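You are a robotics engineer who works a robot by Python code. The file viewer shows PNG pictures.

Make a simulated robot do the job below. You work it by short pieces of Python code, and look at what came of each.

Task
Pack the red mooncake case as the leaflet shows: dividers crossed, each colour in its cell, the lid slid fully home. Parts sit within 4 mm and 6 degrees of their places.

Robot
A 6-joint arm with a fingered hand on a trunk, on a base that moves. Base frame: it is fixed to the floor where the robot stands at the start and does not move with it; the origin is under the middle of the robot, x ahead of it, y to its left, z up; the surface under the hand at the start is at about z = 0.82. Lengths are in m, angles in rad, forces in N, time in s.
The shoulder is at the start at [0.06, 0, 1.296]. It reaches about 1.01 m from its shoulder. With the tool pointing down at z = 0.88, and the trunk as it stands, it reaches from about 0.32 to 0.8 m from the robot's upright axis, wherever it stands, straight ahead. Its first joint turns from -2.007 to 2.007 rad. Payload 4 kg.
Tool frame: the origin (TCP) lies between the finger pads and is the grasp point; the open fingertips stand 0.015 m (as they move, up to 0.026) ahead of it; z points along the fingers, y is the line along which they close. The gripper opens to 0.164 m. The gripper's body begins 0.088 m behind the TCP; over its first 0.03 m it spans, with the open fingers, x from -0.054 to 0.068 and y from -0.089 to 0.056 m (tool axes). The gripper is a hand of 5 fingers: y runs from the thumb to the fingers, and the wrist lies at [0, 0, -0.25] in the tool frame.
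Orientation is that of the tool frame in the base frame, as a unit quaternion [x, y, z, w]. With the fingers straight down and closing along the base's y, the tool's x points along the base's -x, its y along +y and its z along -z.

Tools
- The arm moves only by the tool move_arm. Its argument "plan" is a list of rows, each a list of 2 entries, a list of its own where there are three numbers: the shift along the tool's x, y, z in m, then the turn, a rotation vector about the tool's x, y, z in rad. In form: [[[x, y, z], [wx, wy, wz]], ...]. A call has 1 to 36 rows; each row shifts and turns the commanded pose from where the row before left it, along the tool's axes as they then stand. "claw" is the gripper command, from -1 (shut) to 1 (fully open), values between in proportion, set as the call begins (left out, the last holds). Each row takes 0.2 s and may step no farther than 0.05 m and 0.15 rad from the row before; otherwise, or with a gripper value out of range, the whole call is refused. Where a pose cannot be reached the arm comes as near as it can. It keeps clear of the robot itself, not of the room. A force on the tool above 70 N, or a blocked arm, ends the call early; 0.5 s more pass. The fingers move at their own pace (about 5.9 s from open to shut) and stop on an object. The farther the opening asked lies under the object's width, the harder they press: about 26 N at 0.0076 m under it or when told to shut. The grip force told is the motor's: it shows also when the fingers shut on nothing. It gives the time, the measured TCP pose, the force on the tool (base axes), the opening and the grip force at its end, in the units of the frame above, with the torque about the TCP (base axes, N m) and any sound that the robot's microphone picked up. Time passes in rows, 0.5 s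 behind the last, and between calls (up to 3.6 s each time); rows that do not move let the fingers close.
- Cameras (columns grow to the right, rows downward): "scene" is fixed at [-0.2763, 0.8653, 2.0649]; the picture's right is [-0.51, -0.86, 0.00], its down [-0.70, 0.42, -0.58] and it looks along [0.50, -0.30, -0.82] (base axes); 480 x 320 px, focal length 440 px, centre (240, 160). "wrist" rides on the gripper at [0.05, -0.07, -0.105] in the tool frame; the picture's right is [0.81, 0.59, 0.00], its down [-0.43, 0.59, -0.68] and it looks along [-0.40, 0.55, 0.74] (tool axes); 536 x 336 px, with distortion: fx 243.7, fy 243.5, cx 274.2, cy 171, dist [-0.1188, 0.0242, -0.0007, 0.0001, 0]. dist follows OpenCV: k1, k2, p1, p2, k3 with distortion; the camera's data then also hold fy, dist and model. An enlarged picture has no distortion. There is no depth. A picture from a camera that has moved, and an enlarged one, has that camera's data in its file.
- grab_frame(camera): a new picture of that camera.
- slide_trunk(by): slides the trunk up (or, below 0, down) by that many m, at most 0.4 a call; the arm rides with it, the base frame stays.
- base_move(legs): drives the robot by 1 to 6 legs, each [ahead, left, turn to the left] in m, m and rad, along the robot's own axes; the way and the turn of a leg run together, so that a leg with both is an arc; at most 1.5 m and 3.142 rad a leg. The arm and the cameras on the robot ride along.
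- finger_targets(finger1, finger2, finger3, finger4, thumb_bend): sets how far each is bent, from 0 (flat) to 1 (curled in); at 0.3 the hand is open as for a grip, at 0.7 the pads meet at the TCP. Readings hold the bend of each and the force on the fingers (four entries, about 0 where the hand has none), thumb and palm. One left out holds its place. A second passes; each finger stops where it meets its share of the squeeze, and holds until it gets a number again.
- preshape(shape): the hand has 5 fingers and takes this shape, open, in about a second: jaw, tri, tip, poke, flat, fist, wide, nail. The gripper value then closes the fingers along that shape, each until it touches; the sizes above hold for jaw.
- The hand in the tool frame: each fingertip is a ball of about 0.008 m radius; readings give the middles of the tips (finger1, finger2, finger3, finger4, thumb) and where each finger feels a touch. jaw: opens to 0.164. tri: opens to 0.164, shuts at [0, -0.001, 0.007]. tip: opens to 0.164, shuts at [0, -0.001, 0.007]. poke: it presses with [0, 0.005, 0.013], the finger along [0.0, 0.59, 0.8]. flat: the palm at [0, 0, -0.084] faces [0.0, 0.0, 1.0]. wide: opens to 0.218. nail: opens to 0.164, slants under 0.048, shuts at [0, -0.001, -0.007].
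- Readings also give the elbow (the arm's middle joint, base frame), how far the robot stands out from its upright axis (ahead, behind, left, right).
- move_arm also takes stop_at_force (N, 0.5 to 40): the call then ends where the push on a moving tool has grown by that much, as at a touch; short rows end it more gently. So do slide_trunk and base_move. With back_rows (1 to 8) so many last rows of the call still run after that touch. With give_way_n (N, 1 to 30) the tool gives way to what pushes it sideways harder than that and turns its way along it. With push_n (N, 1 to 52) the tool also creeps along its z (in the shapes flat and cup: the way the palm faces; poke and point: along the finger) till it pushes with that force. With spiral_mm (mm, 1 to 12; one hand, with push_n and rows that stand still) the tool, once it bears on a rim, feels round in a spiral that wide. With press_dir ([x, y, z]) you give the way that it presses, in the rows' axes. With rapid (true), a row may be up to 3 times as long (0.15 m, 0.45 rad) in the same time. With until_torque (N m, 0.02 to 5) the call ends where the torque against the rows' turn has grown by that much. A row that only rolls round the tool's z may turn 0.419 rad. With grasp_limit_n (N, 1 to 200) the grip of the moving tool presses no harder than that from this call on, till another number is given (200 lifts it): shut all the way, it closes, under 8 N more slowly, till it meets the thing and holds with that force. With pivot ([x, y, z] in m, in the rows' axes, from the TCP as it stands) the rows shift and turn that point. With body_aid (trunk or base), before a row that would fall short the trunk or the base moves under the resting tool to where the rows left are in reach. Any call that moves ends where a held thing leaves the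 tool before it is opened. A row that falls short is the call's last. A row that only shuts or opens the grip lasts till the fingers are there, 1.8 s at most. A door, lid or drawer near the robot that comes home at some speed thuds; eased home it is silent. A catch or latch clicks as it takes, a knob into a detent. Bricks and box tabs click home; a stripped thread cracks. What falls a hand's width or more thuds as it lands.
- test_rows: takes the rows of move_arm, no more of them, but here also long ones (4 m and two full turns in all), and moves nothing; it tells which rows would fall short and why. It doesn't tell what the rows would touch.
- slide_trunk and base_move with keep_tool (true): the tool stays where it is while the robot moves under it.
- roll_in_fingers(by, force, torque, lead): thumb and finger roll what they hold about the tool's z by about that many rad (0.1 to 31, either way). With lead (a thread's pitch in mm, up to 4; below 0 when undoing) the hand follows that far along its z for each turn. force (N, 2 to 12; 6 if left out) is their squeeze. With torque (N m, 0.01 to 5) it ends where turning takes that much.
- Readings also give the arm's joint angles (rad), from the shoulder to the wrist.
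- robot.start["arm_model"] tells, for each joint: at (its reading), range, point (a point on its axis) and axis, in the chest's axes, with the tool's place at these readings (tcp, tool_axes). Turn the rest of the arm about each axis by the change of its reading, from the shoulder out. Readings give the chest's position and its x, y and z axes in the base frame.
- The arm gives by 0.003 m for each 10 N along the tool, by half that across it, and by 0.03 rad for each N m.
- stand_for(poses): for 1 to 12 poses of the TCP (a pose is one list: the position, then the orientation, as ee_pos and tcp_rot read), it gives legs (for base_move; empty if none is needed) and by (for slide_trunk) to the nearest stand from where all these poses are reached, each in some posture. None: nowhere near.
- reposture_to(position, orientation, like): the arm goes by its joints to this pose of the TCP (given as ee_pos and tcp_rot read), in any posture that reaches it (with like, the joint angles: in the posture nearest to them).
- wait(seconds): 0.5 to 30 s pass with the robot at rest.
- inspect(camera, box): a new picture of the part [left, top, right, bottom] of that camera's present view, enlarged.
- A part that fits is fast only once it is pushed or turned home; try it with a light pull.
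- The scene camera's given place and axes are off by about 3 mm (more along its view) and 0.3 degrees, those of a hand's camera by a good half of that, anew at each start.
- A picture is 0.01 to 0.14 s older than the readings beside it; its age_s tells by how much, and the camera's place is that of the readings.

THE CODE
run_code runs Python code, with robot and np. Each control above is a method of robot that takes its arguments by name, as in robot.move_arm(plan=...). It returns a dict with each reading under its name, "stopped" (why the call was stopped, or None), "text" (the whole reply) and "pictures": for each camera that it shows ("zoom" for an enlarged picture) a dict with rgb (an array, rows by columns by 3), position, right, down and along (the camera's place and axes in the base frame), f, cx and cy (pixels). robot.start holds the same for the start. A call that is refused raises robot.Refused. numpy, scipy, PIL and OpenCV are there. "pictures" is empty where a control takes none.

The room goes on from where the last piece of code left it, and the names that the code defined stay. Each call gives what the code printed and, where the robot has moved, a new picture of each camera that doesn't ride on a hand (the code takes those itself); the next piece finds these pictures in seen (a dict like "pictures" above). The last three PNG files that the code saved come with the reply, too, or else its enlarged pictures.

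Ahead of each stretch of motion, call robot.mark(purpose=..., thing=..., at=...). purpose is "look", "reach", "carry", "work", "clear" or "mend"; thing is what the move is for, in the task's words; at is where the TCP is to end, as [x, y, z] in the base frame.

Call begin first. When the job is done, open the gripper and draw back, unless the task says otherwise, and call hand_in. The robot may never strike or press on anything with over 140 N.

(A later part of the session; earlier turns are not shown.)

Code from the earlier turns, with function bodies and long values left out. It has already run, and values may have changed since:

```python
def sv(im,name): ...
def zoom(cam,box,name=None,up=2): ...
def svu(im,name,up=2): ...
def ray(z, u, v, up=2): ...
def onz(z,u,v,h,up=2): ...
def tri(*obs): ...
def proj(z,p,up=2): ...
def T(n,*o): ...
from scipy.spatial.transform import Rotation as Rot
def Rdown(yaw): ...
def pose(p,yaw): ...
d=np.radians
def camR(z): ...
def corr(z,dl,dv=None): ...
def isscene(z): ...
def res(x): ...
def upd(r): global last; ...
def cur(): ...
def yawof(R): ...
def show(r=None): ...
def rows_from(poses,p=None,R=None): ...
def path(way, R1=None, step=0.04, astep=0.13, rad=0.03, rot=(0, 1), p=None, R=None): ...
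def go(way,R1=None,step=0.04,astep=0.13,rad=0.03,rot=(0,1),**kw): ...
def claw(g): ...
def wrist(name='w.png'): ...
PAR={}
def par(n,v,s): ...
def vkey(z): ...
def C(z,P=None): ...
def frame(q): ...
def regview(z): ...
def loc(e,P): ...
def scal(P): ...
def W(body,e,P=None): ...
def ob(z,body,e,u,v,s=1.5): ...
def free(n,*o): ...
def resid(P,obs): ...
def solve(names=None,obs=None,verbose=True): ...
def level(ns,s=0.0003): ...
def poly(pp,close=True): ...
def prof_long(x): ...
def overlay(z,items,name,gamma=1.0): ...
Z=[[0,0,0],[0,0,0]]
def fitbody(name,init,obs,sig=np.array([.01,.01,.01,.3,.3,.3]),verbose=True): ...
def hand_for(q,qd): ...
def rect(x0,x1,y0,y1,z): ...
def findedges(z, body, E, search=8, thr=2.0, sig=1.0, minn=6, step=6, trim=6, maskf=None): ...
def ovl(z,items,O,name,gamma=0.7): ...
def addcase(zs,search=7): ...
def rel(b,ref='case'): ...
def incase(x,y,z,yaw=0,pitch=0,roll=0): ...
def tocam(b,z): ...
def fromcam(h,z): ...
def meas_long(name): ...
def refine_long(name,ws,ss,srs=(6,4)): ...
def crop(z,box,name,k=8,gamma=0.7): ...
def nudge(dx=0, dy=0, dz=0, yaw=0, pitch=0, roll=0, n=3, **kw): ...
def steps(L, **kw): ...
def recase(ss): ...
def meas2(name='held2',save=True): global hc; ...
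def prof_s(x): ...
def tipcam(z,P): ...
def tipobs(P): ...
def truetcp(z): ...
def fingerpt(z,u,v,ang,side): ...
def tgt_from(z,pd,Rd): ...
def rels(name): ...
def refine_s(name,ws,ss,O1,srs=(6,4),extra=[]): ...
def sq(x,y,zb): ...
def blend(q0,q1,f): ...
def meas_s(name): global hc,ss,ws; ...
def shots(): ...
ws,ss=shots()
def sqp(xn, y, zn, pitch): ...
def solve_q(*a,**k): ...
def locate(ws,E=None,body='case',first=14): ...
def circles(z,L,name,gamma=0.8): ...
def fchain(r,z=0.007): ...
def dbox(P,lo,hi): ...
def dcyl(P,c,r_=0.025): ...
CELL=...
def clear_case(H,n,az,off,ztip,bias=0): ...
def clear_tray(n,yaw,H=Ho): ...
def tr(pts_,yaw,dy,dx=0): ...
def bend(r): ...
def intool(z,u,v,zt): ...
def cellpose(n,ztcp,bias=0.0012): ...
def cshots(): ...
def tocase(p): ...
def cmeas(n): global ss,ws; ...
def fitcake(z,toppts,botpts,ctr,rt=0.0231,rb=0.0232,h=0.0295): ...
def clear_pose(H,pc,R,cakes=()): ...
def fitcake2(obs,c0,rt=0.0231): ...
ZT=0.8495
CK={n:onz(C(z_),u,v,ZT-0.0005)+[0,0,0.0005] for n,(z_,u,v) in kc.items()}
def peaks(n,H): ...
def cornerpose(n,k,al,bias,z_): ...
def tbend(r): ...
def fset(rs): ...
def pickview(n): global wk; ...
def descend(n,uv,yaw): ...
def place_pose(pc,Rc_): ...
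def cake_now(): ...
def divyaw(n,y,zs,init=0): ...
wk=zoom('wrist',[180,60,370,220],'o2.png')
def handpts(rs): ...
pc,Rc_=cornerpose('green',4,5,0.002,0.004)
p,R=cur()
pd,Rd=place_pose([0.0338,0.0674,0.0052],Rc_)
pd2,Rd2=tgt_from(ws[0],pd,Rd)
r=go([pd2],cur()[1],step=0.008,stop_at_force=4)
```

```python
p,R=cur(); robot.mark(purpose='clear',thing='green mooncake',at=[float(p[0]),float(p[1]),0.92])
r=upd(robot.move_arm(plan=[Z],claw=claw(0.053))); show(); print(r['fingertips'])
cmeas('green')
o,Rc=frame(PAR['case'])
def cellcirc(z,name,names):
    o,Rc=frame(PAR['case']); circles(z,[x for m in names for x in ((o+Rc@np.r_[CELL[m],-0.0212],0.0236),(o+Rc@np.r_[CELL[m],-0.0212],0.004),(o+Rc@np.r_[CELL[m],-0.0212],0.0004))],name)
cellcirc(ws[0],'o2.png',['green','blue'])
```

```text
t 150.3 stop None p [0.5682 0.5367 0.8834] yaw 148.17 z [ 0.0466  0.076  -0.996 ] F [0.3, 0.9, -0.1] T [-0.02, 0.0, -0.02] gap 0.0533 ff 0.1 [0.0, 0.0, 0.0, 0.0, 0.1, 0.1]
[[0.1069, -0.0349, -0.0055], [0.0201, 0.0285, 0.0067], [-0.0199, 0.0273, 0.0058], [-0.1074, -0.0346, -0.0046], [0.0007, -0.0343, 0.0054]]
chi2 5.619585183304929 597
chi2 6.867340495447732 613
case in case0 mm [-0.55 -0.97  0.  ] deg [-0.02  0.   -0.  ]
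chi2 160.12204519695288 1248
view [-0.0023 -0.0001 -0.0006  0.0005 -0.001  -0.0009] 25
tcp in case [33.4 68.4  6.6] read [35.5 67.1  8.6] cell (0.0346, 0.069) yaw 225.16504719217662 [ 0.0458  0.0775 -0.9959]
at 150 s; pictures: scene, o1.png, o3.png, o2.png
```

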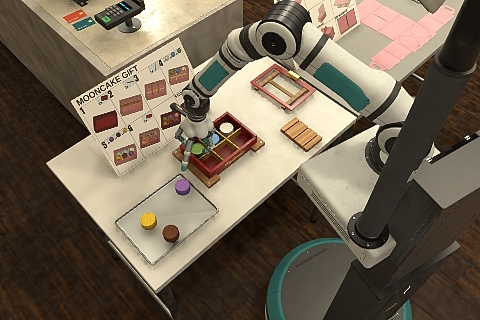

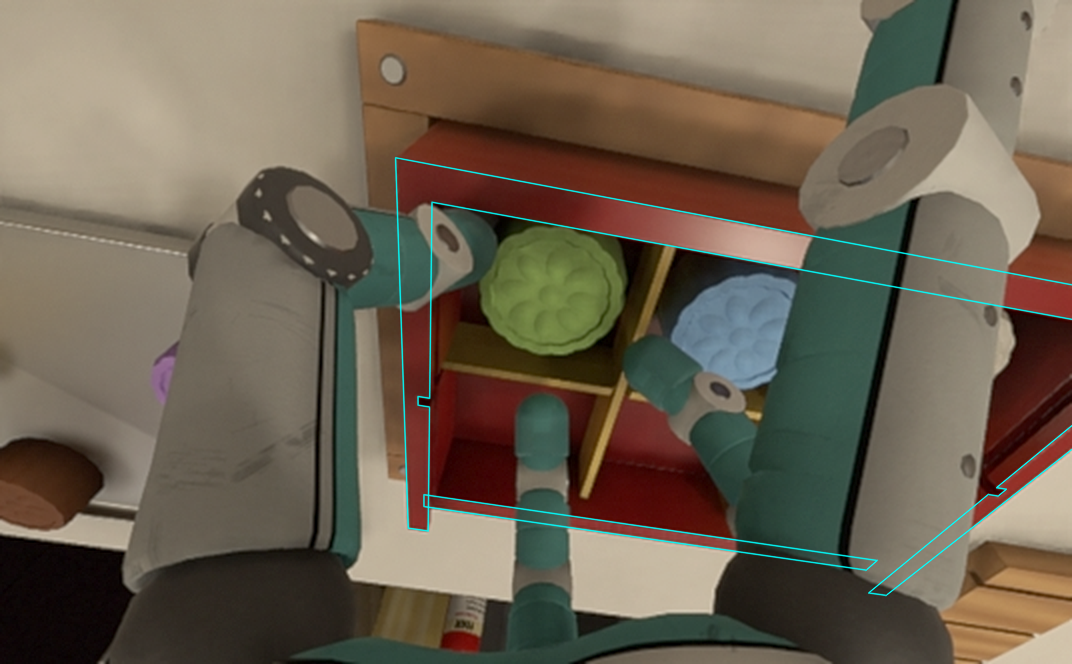

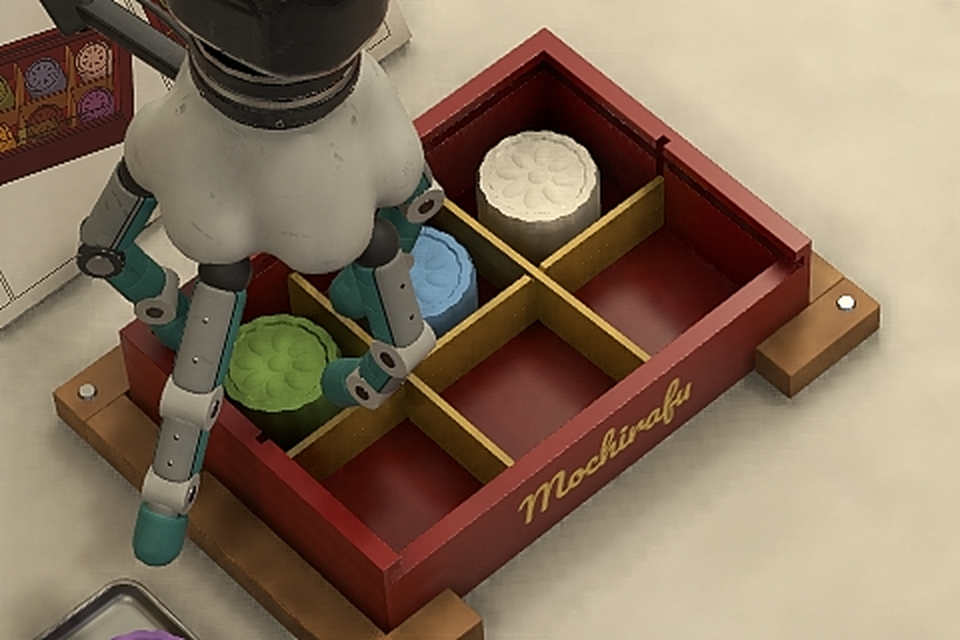

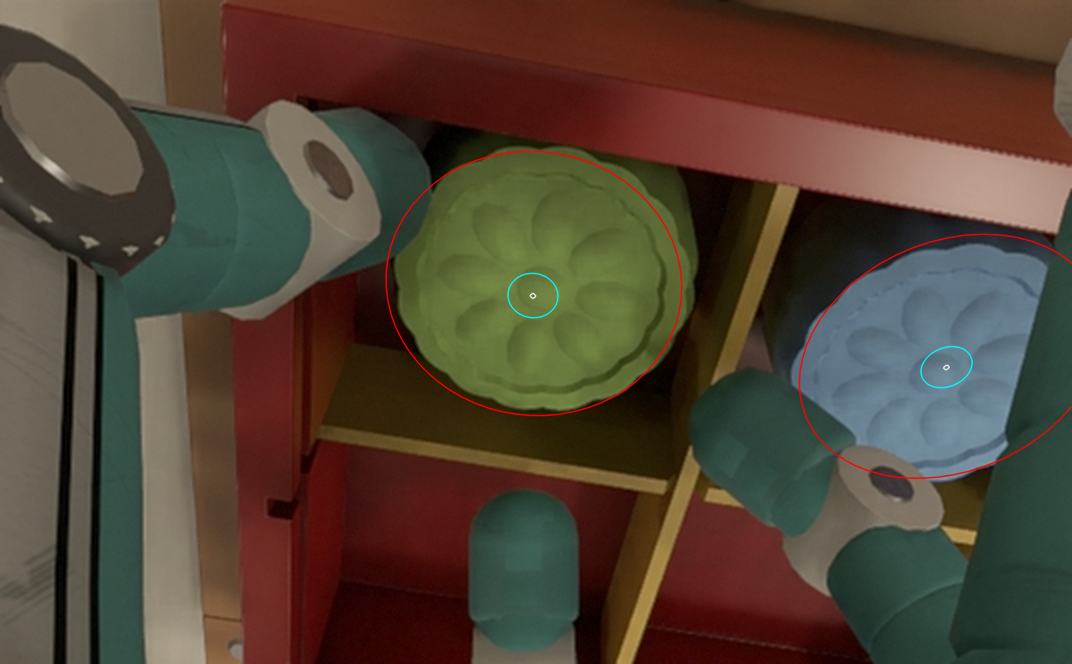

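```python
print(tocase(onz(C(ws[0]),543,291,o[2]-0.0212)))
p,R=cur(); g=CK['purple'].copy(); g[2]=0.880
robot.mark(purpose='reach',thing='purple mooncake',at=[float(g[0]),float(g[1]),ZT+0.0012])
r=go([[p[0]-0.002,p[1]-0.003,0.925],[g[0],g[1],0.92],g],Rdown(d(-118)),step=0.025,rot=(0.15,0.95))
pickview('purple')
```

```text
[ 35.7  67.5 -21.2]
19 rows t 154.5 stop None p [0.4679 0.649  0.8786] yaw -118.31 z [-0.0082  0.0021 -1.    ] F [-0.6, -0.2, -0.5] T [-0.03, 0.01, -0.01] gap 0.0535 ff 0.0 [0.0, 0.0, 0.1, 0.0, 0.0, 0.0]
at 155 s; pictures: scene, o1.png
```

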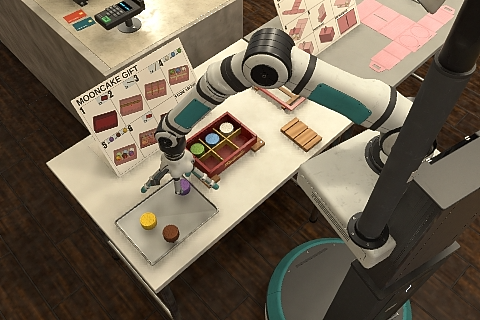

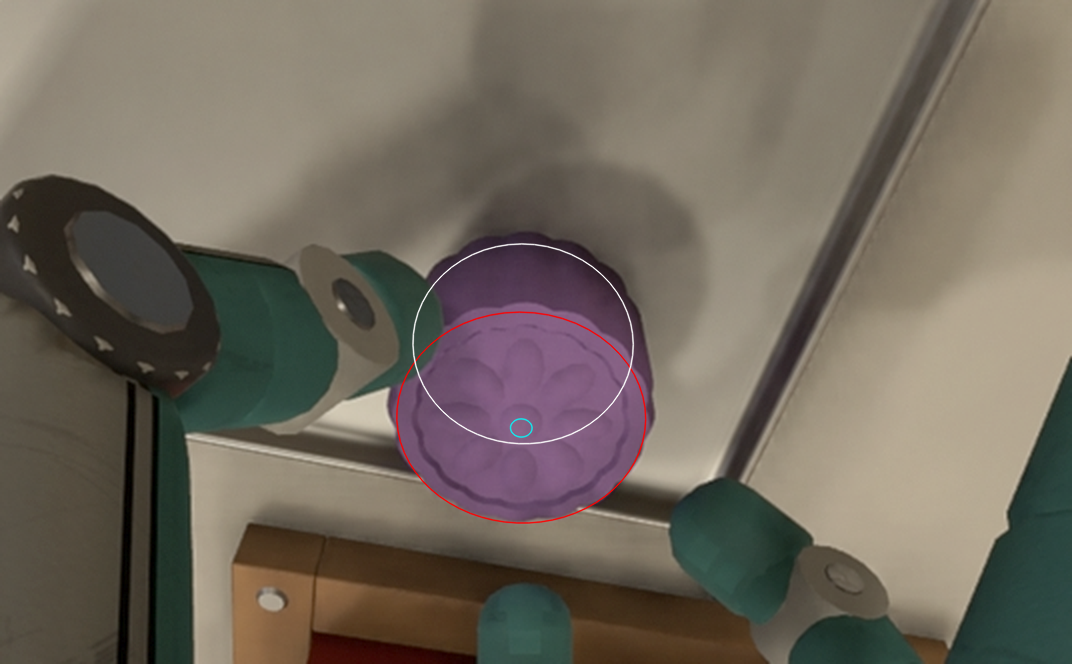

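```python
def descend(n,uv,yaw,**kw):
    g=onz(C(wk),*uv,ZT)+[0,0,0.0015]; print('cake',g-CK[n])
    pd,Rd=tgt_from(wk,g,Rdown(d(yaw)))
    return go([pd+[0,0,0.016],pd],Rd,step=0.011,**kw)
r=descend('purple',(521,422),-118,claw=claw(0.058))
zz=zoom('wrist',[180,60,370,220],'o1.png')
```

```text
cake [-0.0005  0.0011  0.0015]
4 rows t 155.7 stop None p [0.4667 0.6444 0.8524] yaw -117.90 z [ 0.0003 -0.0045 -1.    ] F [0.2, 1.0, 0.1] T [0.03, -0.02, -0.01] gap 0.0581 ff 0.0 [0.0, 0.0, 0.0, 0.0, 0.0, 0.1]
at 156 s; pictures: scene, o1.png
```

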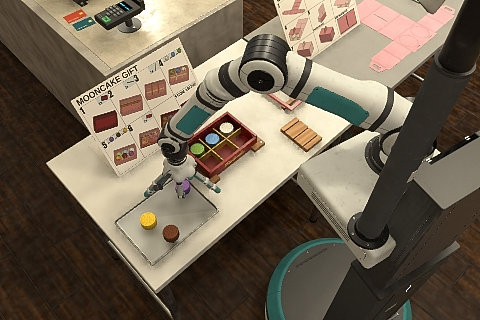

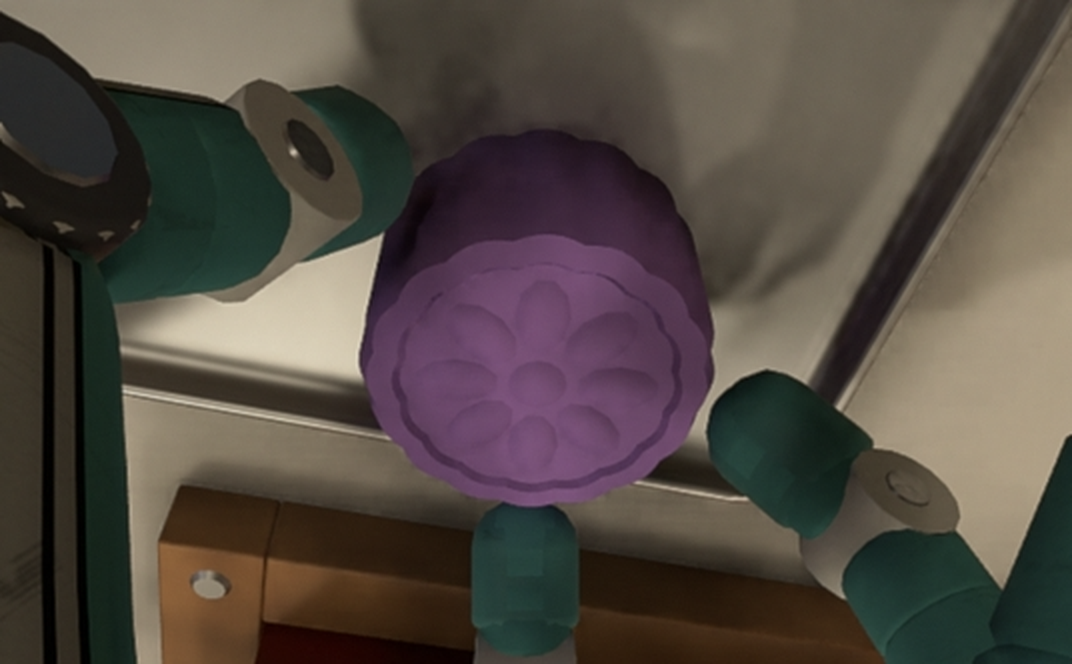

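```python
r=upd(robot.move_arm(plan=[[[0.0021,-0.0009,0],[0,0,0]],Z,Z],claw=claw(0.036),grasp_limit_n=8)); show(); print(r['fingertips'],r['bend'])
zz=zoom('wrist',[180,60,370,220],'o1.png')
for rr in (0.029,0.0345):
    H=handpts([0.09,rr,rr,0.09,rr])
    for al,b,z_ in ((0,0.001,0.008),(5,0.001,0.005),(5,0.001,0.002)):
        pc,Rc_=cornerpose('purple',4,al,b,z_); print(rr,al,b,z_,clear_pose(H,pc,Rc_,('white','blue','green')))
# front wall is lower: search yaw
H=handpts([0.09,0.0345,0.0345,0.09,0.0345])
for n,others in (('purple',('white','blue','green')),('brown',('white','blue','green','purple')),('yellow',('white','blue','green','purple','brown'))):
    out=[]
    for yw in range(-240,120,4):
        for z_ in np.arange(0.02,-0.02,-0.0005):
            if clear_pose(H,np.r_[CELL[n],z_],Rdown(d(yw)),others).min()<0.8: break
        out.append((yw+13,round(z_*1000+0.5,1)))
    print(n,[x for x in out if x[1]<min(y for _,y in out)+4])
```

```text
t 156.8 stop None p [0.4656 0.6477 0.8537] yaw -117.90 z [ 0.0003 -0.0045 -1.    ] F [0.1, 0.3, 0.4] T [-0.02, 0.0, -0.02] gap 0.0464 ff 8.0 [0.0, 3.6, 3.7, 0.0, 5.8, 0.0]
    touch: [-, [0.0138, 0.0195, 0.0057], [-0.0149, 0.0185, 0.0067], -, [-0.0013, -0.0235, 0.0059]]
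[[0.1079, -0.0357, -0.0066], [0.018, 0.0238, 0.0058], [-0.018, 0.0238, 0.0065], [-0.1082, -0.0348, -0.0053], [0.0003, -0.03, 0.0061]] [0.11, 0.59, 0.59, 0.1, 0.58]
0.029 0 0.001 0.008 [31.4 14.8 14.8 27.2  3.6]
0.029 5 0.001 0.005 [31.4  9.9 10.  26.6  3.3]
0.029 5 0.001 0.002 [30.2  7.   7.  25.4  2.5]
0.0345 0 0.001 0.008 [31.4 14.5 14.5 27.2 -0.1]
0.0345 5 0.001 0.005 [31.4  9.1  9.1 26.6 -0.3]
0.0345 5 0.001 0.002 [30.2  6.1  6.1 25.4 -1.1]
purple [(-79, np.float64(5.5)), (-75, np.float64(5.0)), (-71, np.float64(5.0)), (-67, np.float64(5.0)), (-63, np.float64(5.0)), (-59, np.float64(5.0)), (-55, np.float64(5.0)), (-51, np.float64(5.0)), (-47, np.float64(4.5)), (-43, np.float64(4.0)), (-39, np.float64(3.5)), (65, np.float64(4.5)), (69, np.float64(4.5)), (73, np.float64(4.5)), (77, np.float64(4.5)), (81, np.float64(4.5)), (85, np.float64(4.5)), (89, np.float64(4.5)), (93, np.float64(4.5)), (97, np.float64(4.0)), (101, np.float64(3.5)), (105, np.float64(5.5))]
brown [(-175, np.float64(-1.5)), (-171, np.float64(-4.0)), (-167, np.float64(-5.0)), (-163, np.float64(-5.0)), (-159, np.float64(-5.0)), (-155, np.float64(-3.0)), (-151, np.float64(-3.0)), (-147, np.float64(-3.0)), (-143, np.float64(-3.0)), (-139, np.float64(-3.0)), (-135, np.float64(-3.0)), (-131, np.float64(-3.0)), (-127, np.float64(-3.0)), (-27, np.float64(-3.0)), (-23, np.float64(-3.0)), (-19, np.float64(-3.0)), (-15, np.float64(-3.0)), (-11, np.float64(-3.0)), (-7, np.float64(-3.0)), (-3, np.float64(-3.0)), (1, np.float64(-3.0)), (5, np.float64(-5.0)), (9, np.float64(-5.0)), (13, np.float64(-5.0)), (17, np.float64(-4.0)), (21, np.float64(-1.5))]
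yellow [(-227, np.float64(4.5)), (-223, np.float64(4.5)), (-219, np.float64(4.5)), (-115, np.float64(3.5)), (-111, np.float64(4.0)), (-107, np.float64(4.5)), (-103, np.float64(5.0)), (-99, np.float64(5.0)), (-95, np.float64(5.0)), (-91, np.float64(5.0)), (-87, np.float64(5.0)), (-83, np.float64(5.0)), (-79, np.float64(5.0)), (-75, np.float64(5.5)), (101, np.float64(5.5)), (105, np.float64(3.5)), (109, np.float64(4.0)), (113, np.float64(4.5)), (117, np.float64(4.5)), (121, np.float64(4.5)), (125, np.float64(4.5)), (129, np.float64(4.5))]
at 157 s; pictures: scene, o1.png
```

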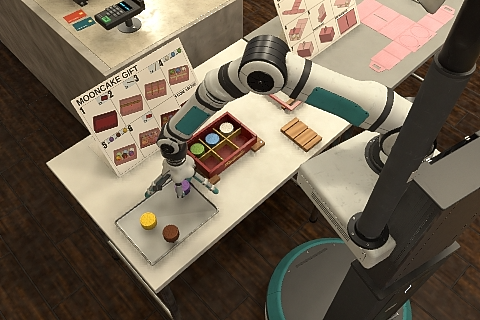

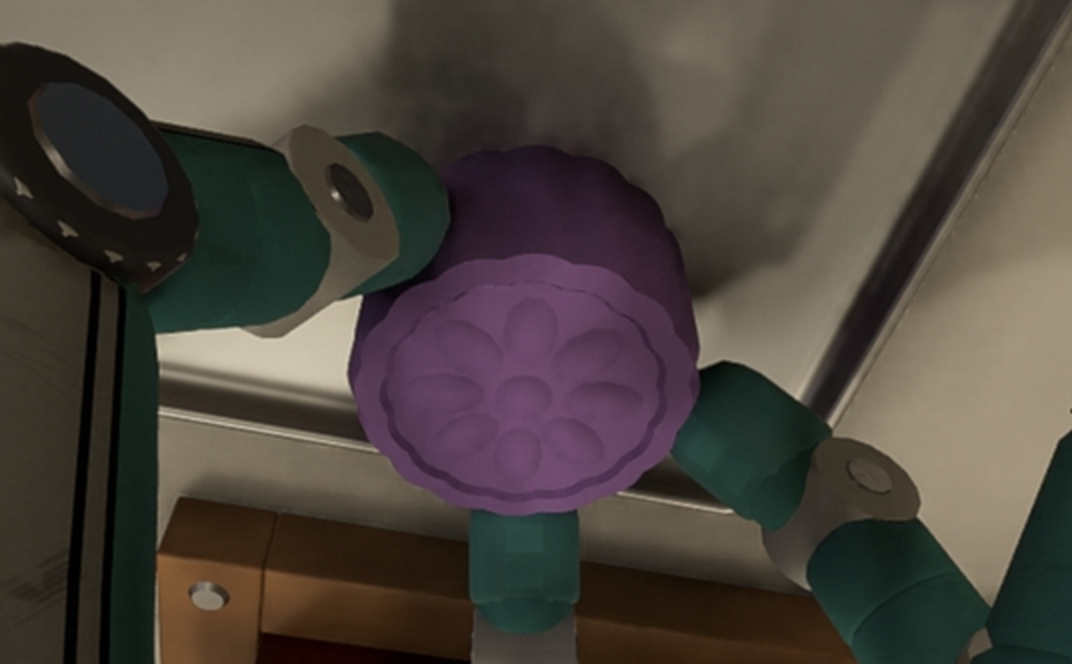

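```python
def tpose(yw,al,be=0):
    return Rdown(d(yw))@Rot.from_rotvec([d(al),d(be),0]).as_matrix()
print(tpose(-225,5),cornerpose('green',4,5,0,0)[1])
H=handpts([0.09,0.034,0.034,0.09,0.034])
def lowz(n,R,others,off=(0,0),c=0.8):
    for z_ in np.arange(0.012,-0.02,-0.0005):
        if clear_pose(H,np.r_[np.array(CELL[n])+off,z_],R,others).min()<c: break
    return float(round(z_*1000+0.5,1))
for al in (0,3,5,7):
    print(al,[(yw,lowz('purple',tpose(yw,al),('white','blue','green'),-tpose(yw,al)[:2,2]*0.012)) for yw in range(-92,-44,4)])
```

```text
[[ 0.7071 -0.7044  0.0616]
 [-0.7071 -0.7044  0.0616]
 [ 0.     -0.0872 -0.9962]] [[ 0.7071 -0.7044  0.0616]
 [-0.7071 -0.7044  0.0616]
 [ 0.     -0.0872 -0.9962]]
0 [(-92, 5.0), (-88, 5.0), (-84, 5.0), (-80, 5.0), (-76, 5.0), (-72, 5.0), (-68, 5.0), (-64, 5.0), (-60, 4.5), (-56, 4.0), (-52, 3.0), (-48, 8.0)]
3 [(-92, 6.5), (-88, 3.5), (-84, 3.5), (-80, 3.5), (-76, 3.5), (-72, 3.5), (-68, 3.5), (-64, 3.0), (-60, 2.5), (-56, 2.0), (-52, 1.0), (-48, 5.0)]
5 [(-92, 8.0), (-88, 3.5), (-84, 2.0), (-80, 2.0), (-76, 2.0), (-72, 2.0), (-68, 2.0), (-64, 2.0), (-60, 1.5), (-56, 0.5), (-52, -0.5), (-48, 3.0)]
7 [(-92, 9.0), (-88, 5.0), (-84, 1.0), (-80, 1.0), (-76, 1.0), (-72, 1.0), (-68, 0.5), (-64, 0.5), (-60, -0.0), (-56, -0.5), (-52, -2.0), (-48, 1.0)]
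at 157 s; pictures: none, as the robot has not moved
```

```python
Rc_=tpose(-60,5); pc=np.r_[np.array(CELL['purple'])-Rc_[:2,2]*0.012,0.0017]; pd,Rd=place_pose(pc,Rc_); print(pc,pd,yawof(Rd))
robot.mark(purpose='carry',thing='purple mooncake',at=list(map(float,pd)))
p,R=cur()
r=go([[p[0],p[1],0.935],[pd[0],pd[1],0.94],pd+[0,0,0.034]],Rd,step=0.025,rot=(0.12,0.9))
print(r['fingertips'])
cmeas('purple')
```

```text
[-0.0337 -0.0685  0.0017] [0.531  0.3891 0.8765] -47.10191721756336
17 rows t 160.6 stop None p [0.534  0.3879 0.909 ] yaw -46.97 z [-0.0622 -0.058  -0.9964] F [-0.8, 0.3, -0.6] T [0.01, -0.03, 0.01] gap 0.0462 ff 8.1 [0.1, 4.3, 3.6, 0.0, 6.1, 0.1]
    touch: [-, [0.0143, 0.0188, 0.0061], [-0.0144, 0.0189, 0.0053], -, [-0.0009, -0.0241, 0.0066]]
[[0.089, -0.029, 0.0052], [0.018, 0.0238, 0.0058], [-0.0167, 0.0246, 0.0058], [-0.0889, -0.0295, 0.0047], [0.0003, -0.03, 0.0061]]
chi2 6.0851422229188135 586
chi2 6.103316246063988 591
case in case0 mm [-0.54 -0.97  0.  ] deg [-0.02  0.   -0.  ]
chi2 321.49353278184935 1106
view [ 0.0012  0.0003 -0.0009  0.0012  0.0045  0.0001] 24
tcp in case [-32.  -69.1  32.9] read [-31.  -70.3  34.2] cell (-0.0346, -0.069) yaw 30.116181517874082 [-0.0672 -0.0576 -0.996 ]
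at 161 s; pictures: scene, o1.png, o2.png, o3.png
```

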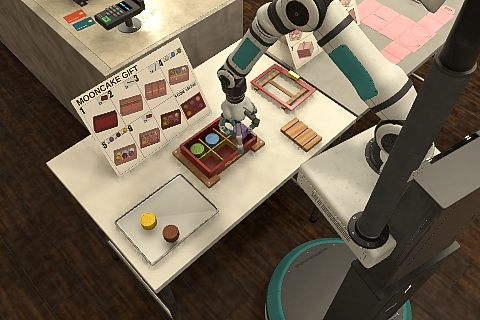

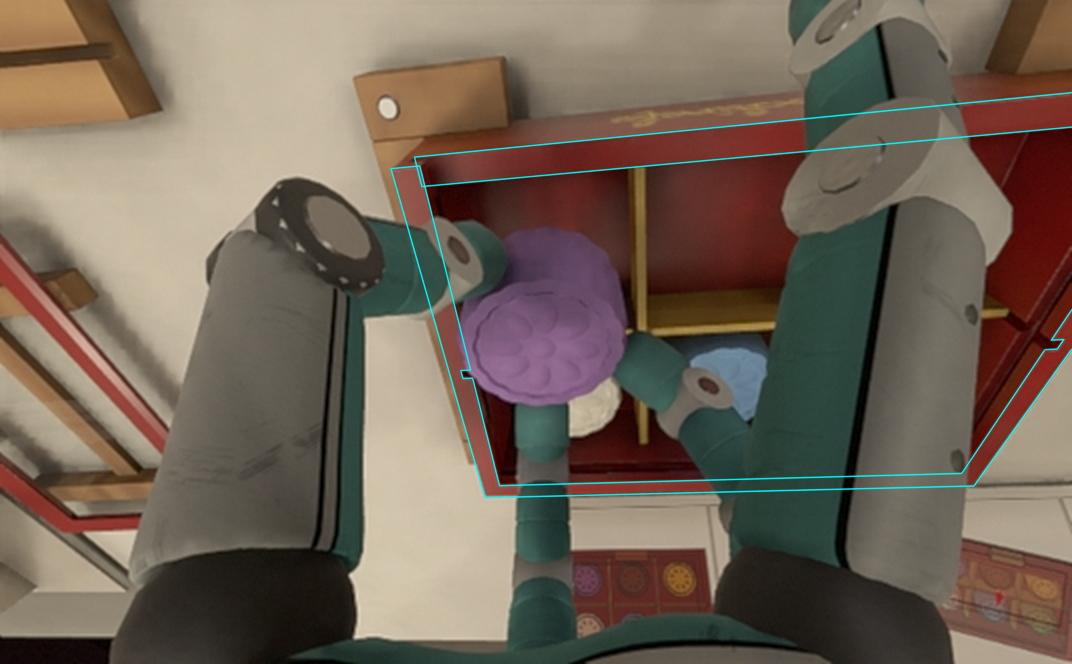

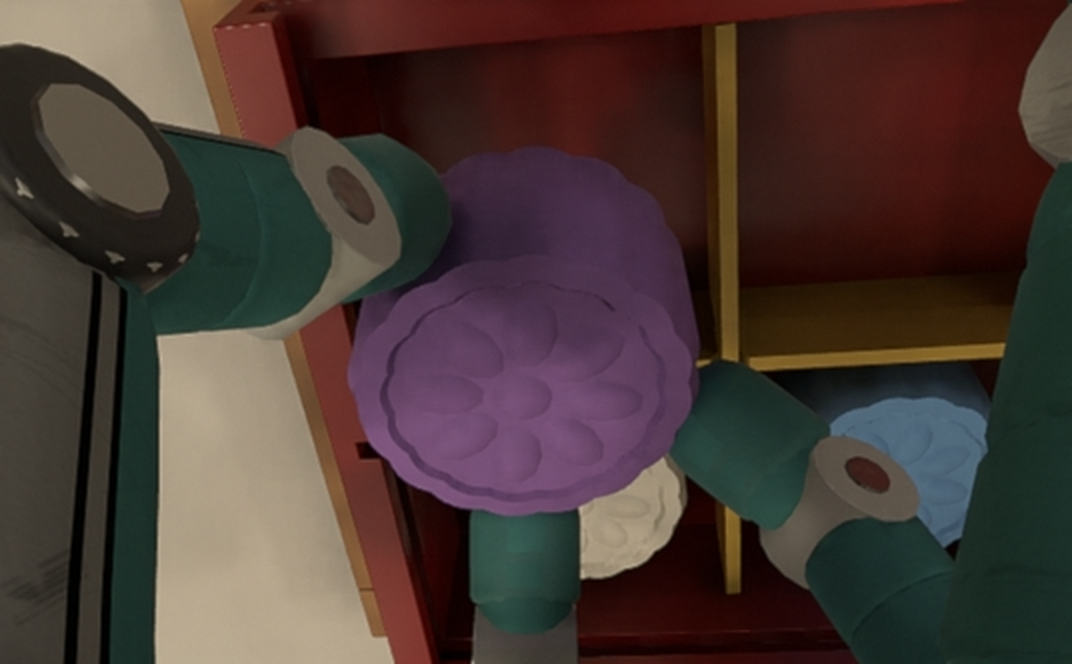

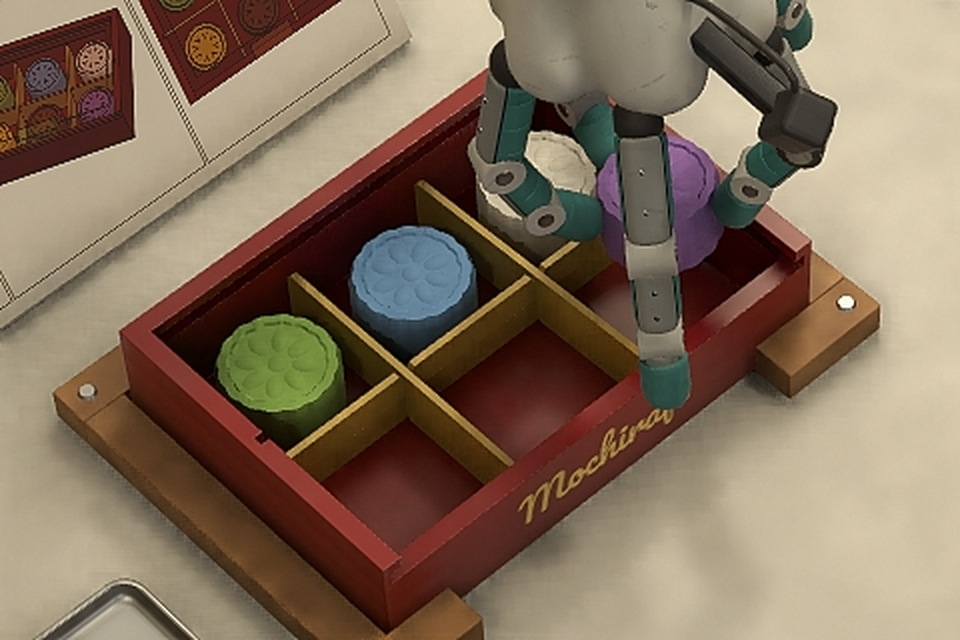

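```python
ct,cn=np.array([-0.3,0.2,1.])/1000,np.array([0.01,0.,1.])
pd2,Rd2=tgt_from(ws[0],pd,Rd)
r=go([pd2],cur()[1],step=0.008,stop_at_force=4)
cmeas('purple'); print(cake_now())
```

```text
7 rows t 162.7 stop None p [0.5299 0.3896 0.8781] yaw -47.07 z [-0.0623 -0.0579 -0.9964] F [0.2, -0.3, -0.8] T [-0.01, 0.0, 0.02] gap 0.0462 ff 7.7 [0.0, 4.3, 3.5, 0.0, 6.2, 0.0]
    touch: [-, [0.0134, 0.0193, 0.0055], [-0.0152, 0.0199, 0.006], -, [-0.0005, -0.0241, 0.0057]]
chi2 5.256181343622071 592
chi2 5.259450300665944 597
case in case0 mm [-0.53 -0.95  0.  ] deg [-0.02  0.   -0.  ]
chi2 54.095161073170765 1118
view [ 0.0003  0.0013 -0.0001  0.0009  0.0017  0.0005] 22
tcp in case [-34.5 -66.5   1.8] read [-34.7 -67.7   3.3] cell (-0.0346, -0.069) yaw 30.05932137556698 [-0.0624 -0.0586 -0.9963]
(array([-34.2, -66.7,   0.8]), array([-36.5, -67.7, -27.6]))
at 163 s; pictures: scene, o1.png, o2.png, o3.png
```

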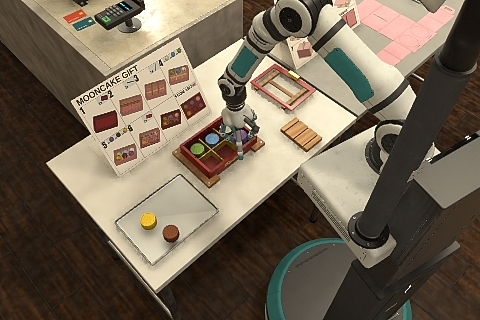

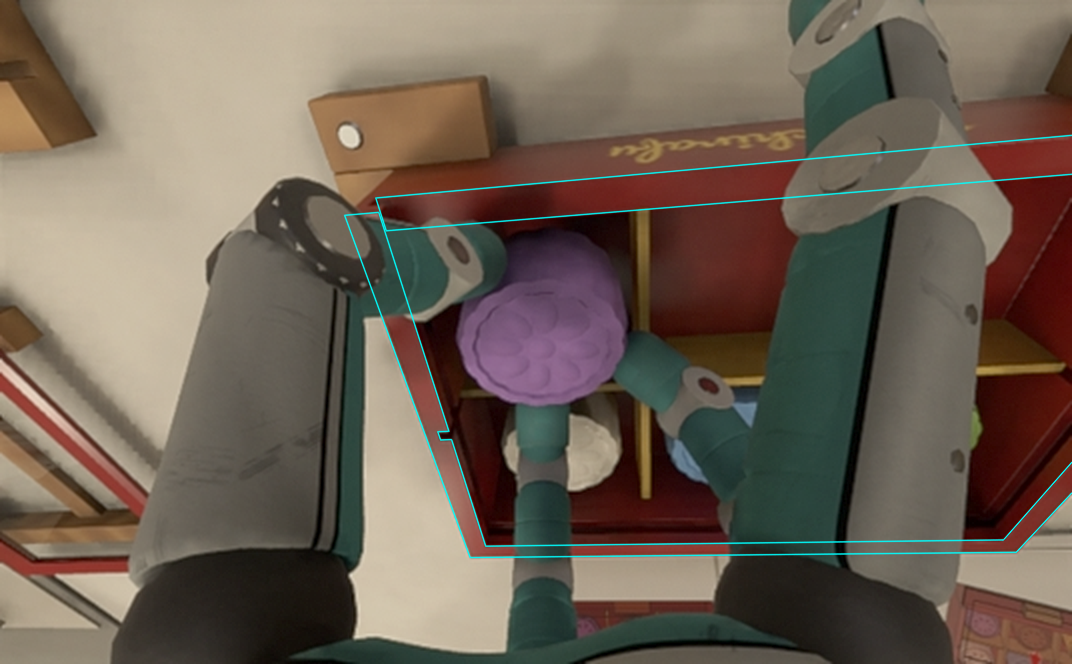

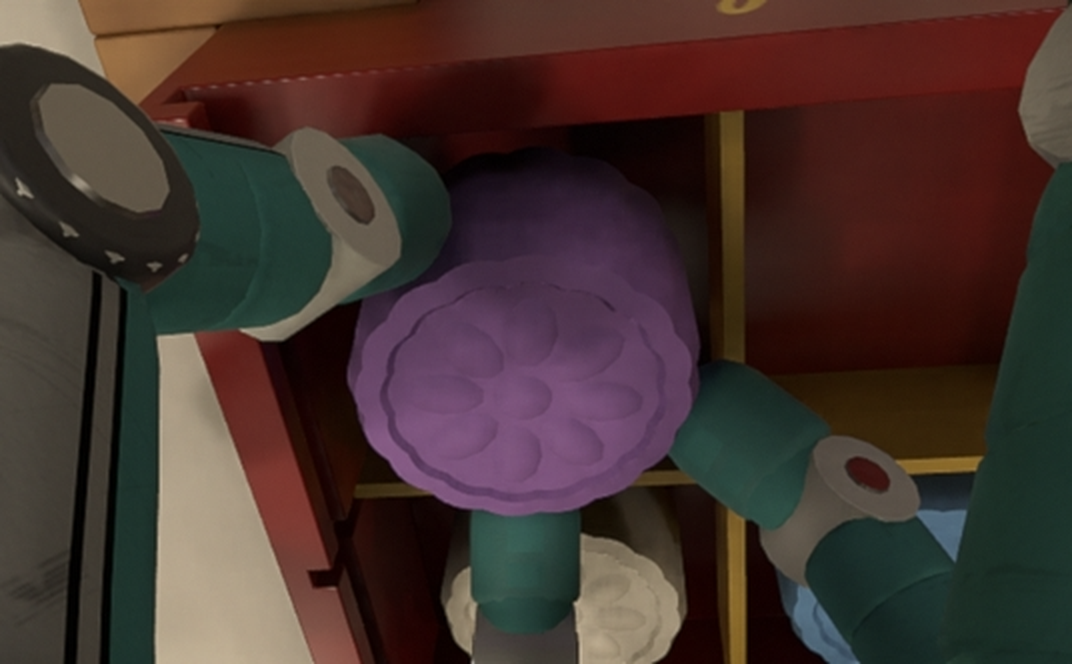

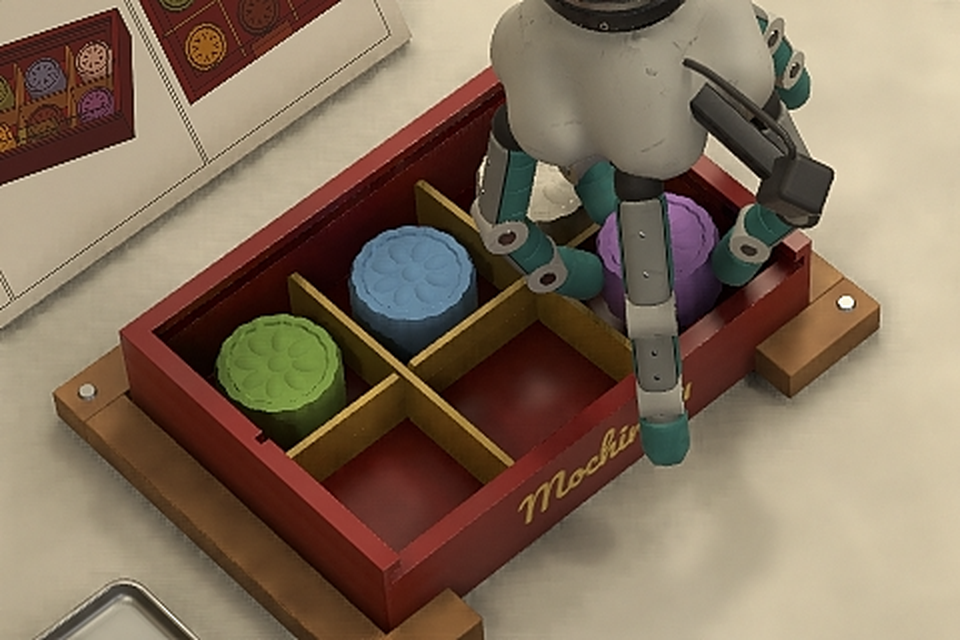

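```python
r=steps([(0.7,-2.0,0)])
cmeas('purple'); print(cake_now()); pt,Rt=truetcp(ws[0]); print(clear_pose(H,tocase(pt)/1000,frame(PAR['case'])[1].T@Rt,('white','blue','green')))
```

```text
t 163.3 stop None p [0.532  0.3865 0.8788] yaw -47.07 z [-0.0641 -0.0571 -0.9963] F [-1.0, 0.1, 0.0] T [-0.03, -0.01, 0.0] gap 0.0462 ff 7.8 [0.0, 4.3, 3.7, 0.0, 6.3, 0.0]
    touch: [-, [0.0133, 0.02, 0.0059], [-0.0148, 0.0188, 0.0062], -, [-0.0008, -0.0236, 0.0051]]
chi2 7.943876985536513 600
chi2 7.6640657474059575 610
case in case0 mm [-0.52 -0.96  0.  ] deg [-0.02  0.   -0.  ]
chi2 34.26635018161255 1102
view [-0.0001 -0.0004 -0.0004 -0.0012  0.0019  0.0004] 21
tcp in case [-33.7 -69.4   1.8] read [-33.3 -71.2   4. ] cell (-0.0346, -0.069) yaw 30.021266597011028 [-0.0633 -0.0594 -0.9962]
(array([-33.4, -69.6,   0.8]), array([-35.7, -70.6, -27.6]))
[17.8  6.2  5.9 33.1  1.4]
at 163 s; pictures: scene, o1.png, o2.png, o3.png
```

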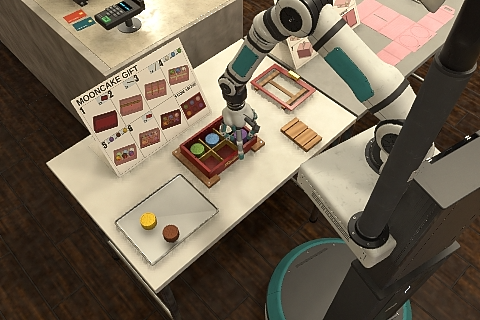

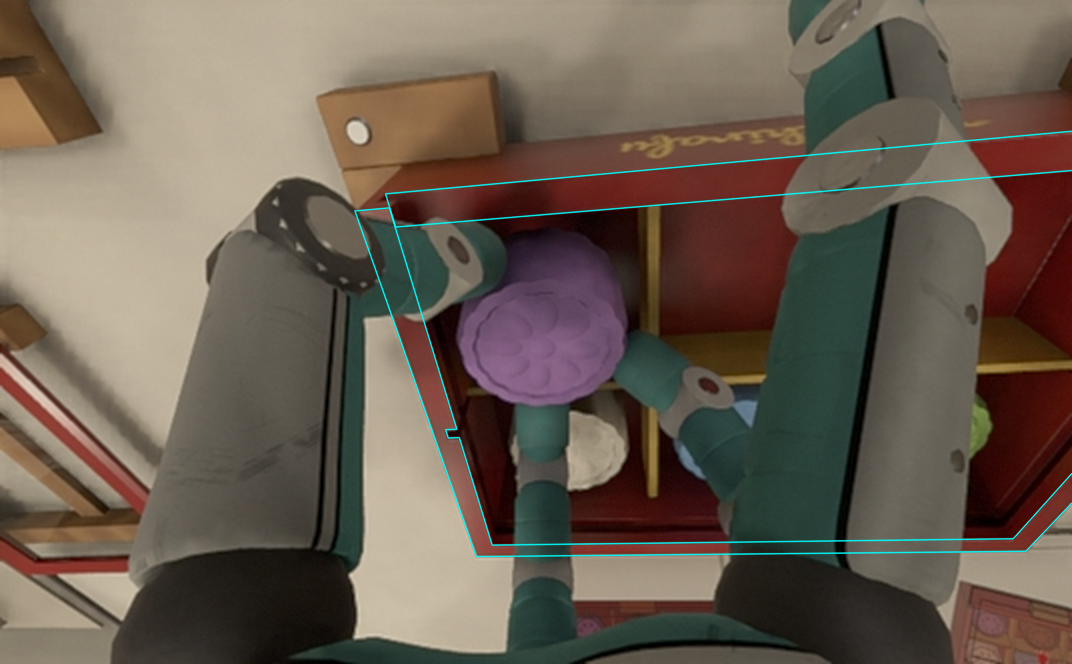

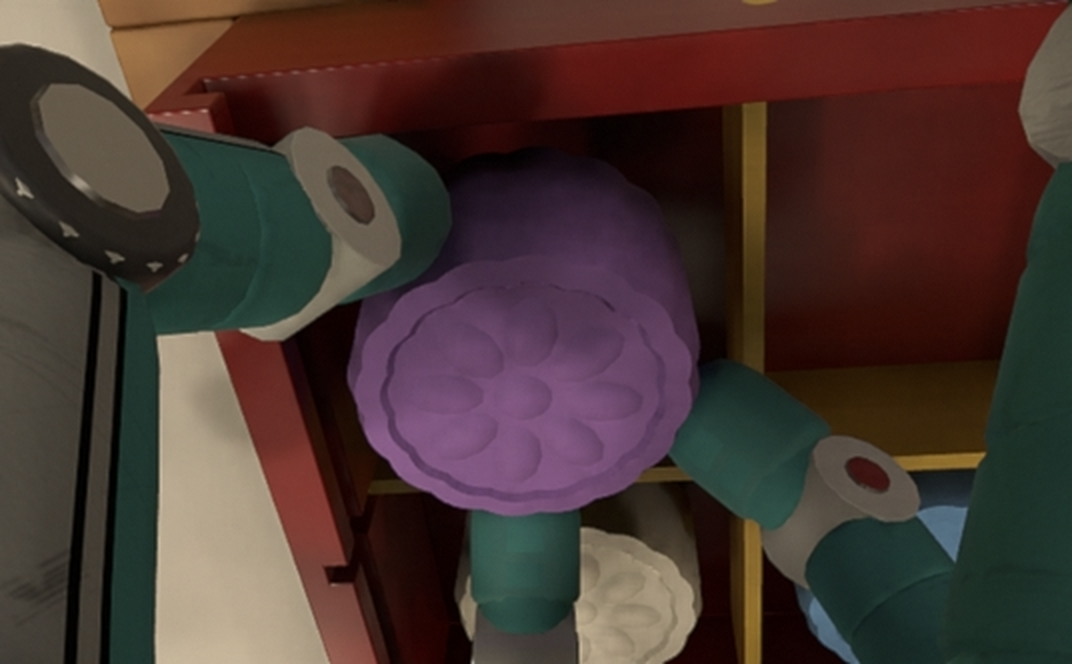

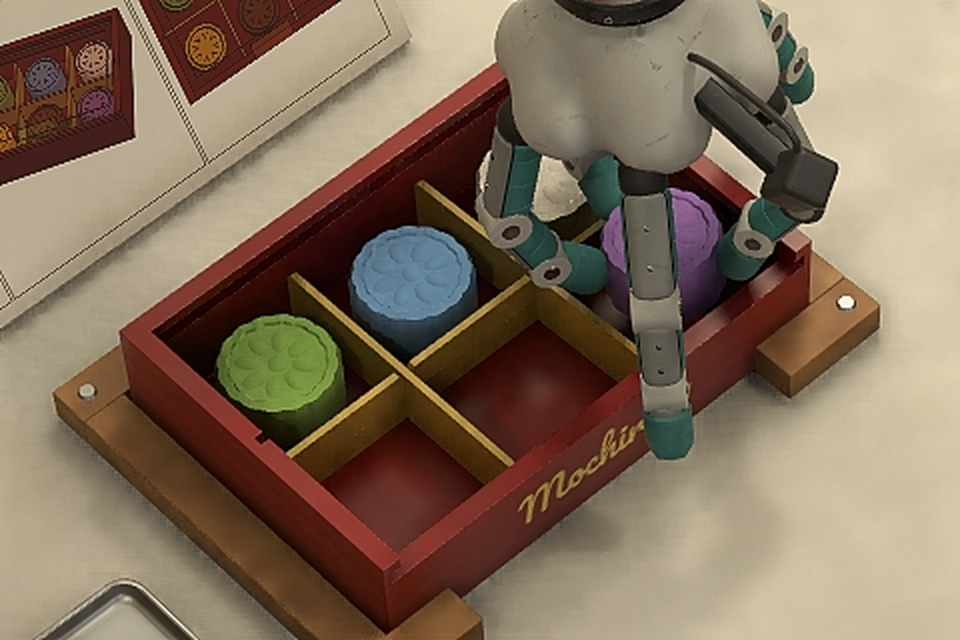

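```python
p,R=cur(); robot.mark(purpose='clear',thing='purple mooncake',at=[float(p[0]),float(p[1]),0.92])
r=upd(robot.move_arm(plan=[Z],claw=claw(0.054))); show(); print(r['fingertips'])
cmeas('purple')
cellcirc(ws[0],'o2.png',['purple','white'])
```

```text
t 164.6 stop None p [0.5318 0.3866 0.879 ] yaw -47.07 z [-0.0623 -0.0579 -0.9964] F [-0.3, 0.1, -0.4] T [-0.04, -0.04, 0.04] gap 0.0523 ff 0.1 [0.0, 0.0, 0.1, 0.1, 0.1, 0.0]
[[0.1037, -0.0342, -0.0033], [0.0201, 0.0272, 0.0078], [-0.02, 0.0277, 0.0074], [-0.1022, -0.0328, -0.0016], [-0.0005, -0.0342, 0.0064]]
chi2 6.95789047963841 586
chi2 6.9647743493714485 594
case in case0 mm [-0.53 -0.97  0.  ] deg [-0.02  0.   -0.  ]
chi2 33.20093519434565 1144
view [-0.0002 -0.0004 -0.0003 -0.0014  0.0018  0.0001] 21
tcp in case [-33.9 -69.2   2.1] read [-33.5 -71.1   4.2] cell (-0.0346, -0.069) yaw 29.995514499884273 [-0.0633 -0.0599 -0.9962]
at 165 s; pictures: scene, o1.png, o3.png, o2.png
```

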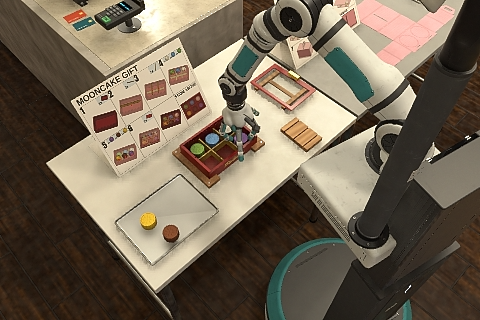

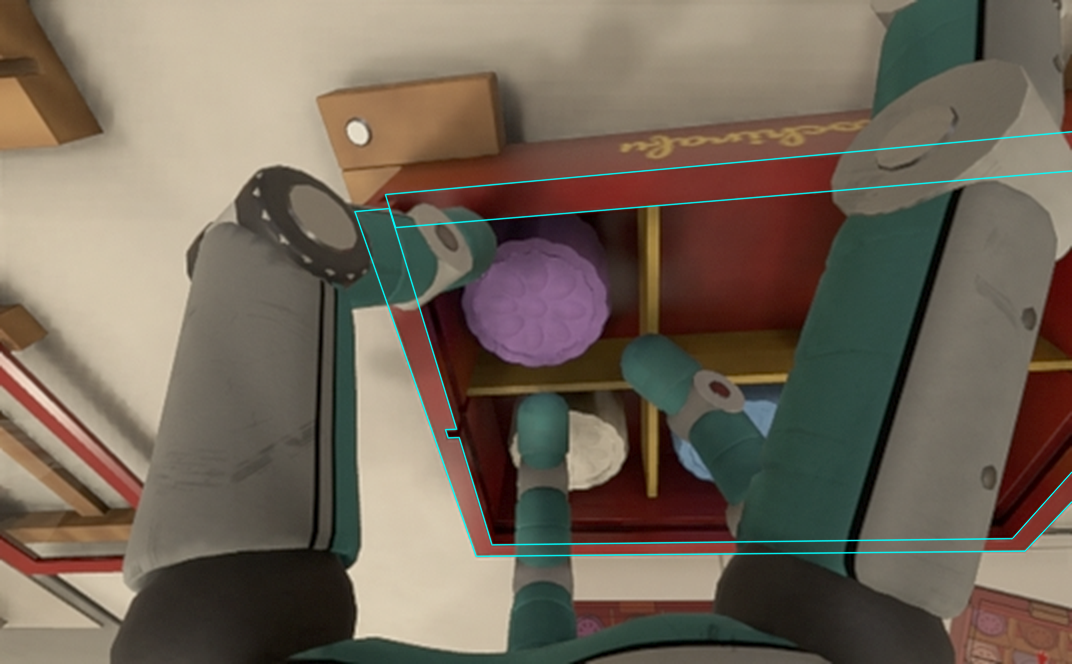

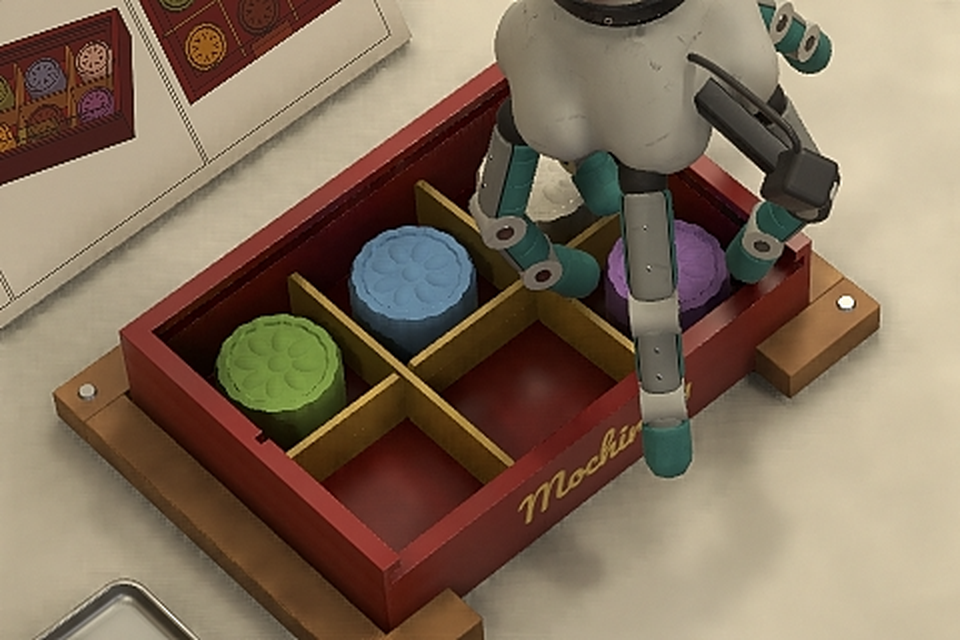

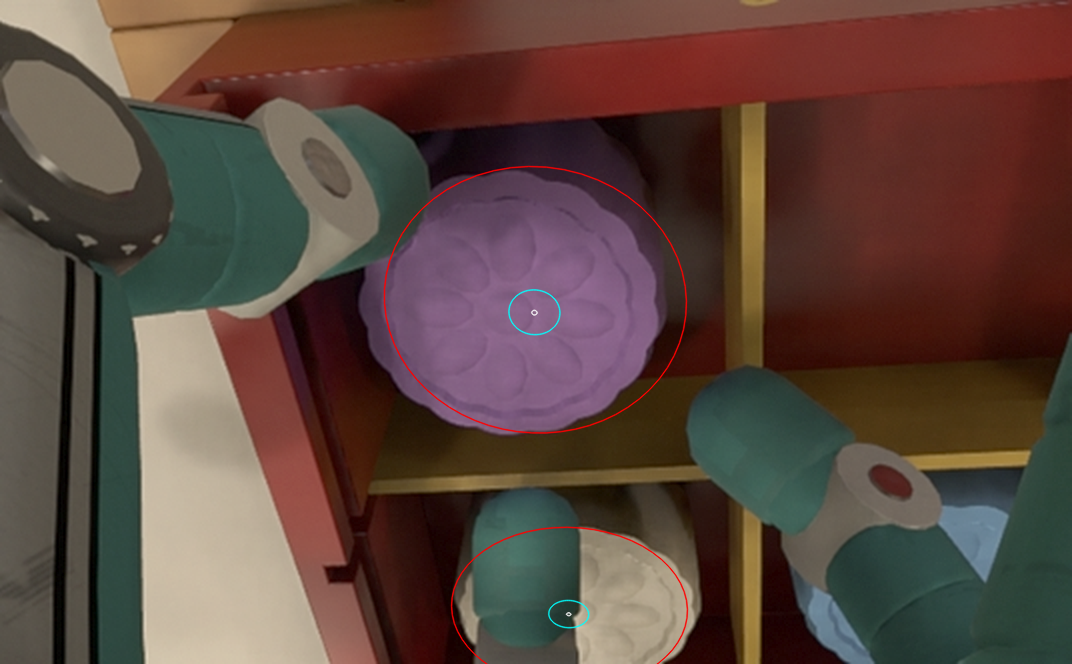

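```python
z1=zoom('wrist',[225,85,315,175],'o1.png')
print(tocase(onz(C(ws[0]),509,315,frame(PAR['case'])[0][2]-0.0212)))
for yw in (-60,-70,-80):
  for Y in (-0.078,-0.080,-0.082):
    print(yw,Y,clear_pose(handpts([0.09,0.015,0.015,0.09,0.015]),[-0.0345,Y,-0.007],tpose(yw,0),('white','blue','green')))
zs=zoom('scene',[215,120,260,160]); cellcirc(zs,'o2.png',['purple','white'])
```

```text
[-34.4 -73.  -21.2]
-60 -0.078 [14.9 17.5  9.8 36.3  3.2]
-60 -0.08 [14.9 18.9  9.8 38.1  1.3]
-60 -0.082 [14.9 19.3  8.3 39.8 -0.6]
-70 -0.078 [ 4.2 16.7  6.9 37.7  6.9]
-70 -0.08 [ 4.2 16.7  5.  39.5  5. ]
-70 -0.082 [ 4.2 16.7  3.1 41.2  3. ]
-80 -0.078 [-8.5 14.4  1.9 37.1  6.2]
-80 -0.08 [-8.5 14.4  0.1 38.9  6.2]
-80 -0.082 [-8.5 14.4 -1.9 40.6  6.2]
at 165 s; pictures: o1.png, o2.png
```

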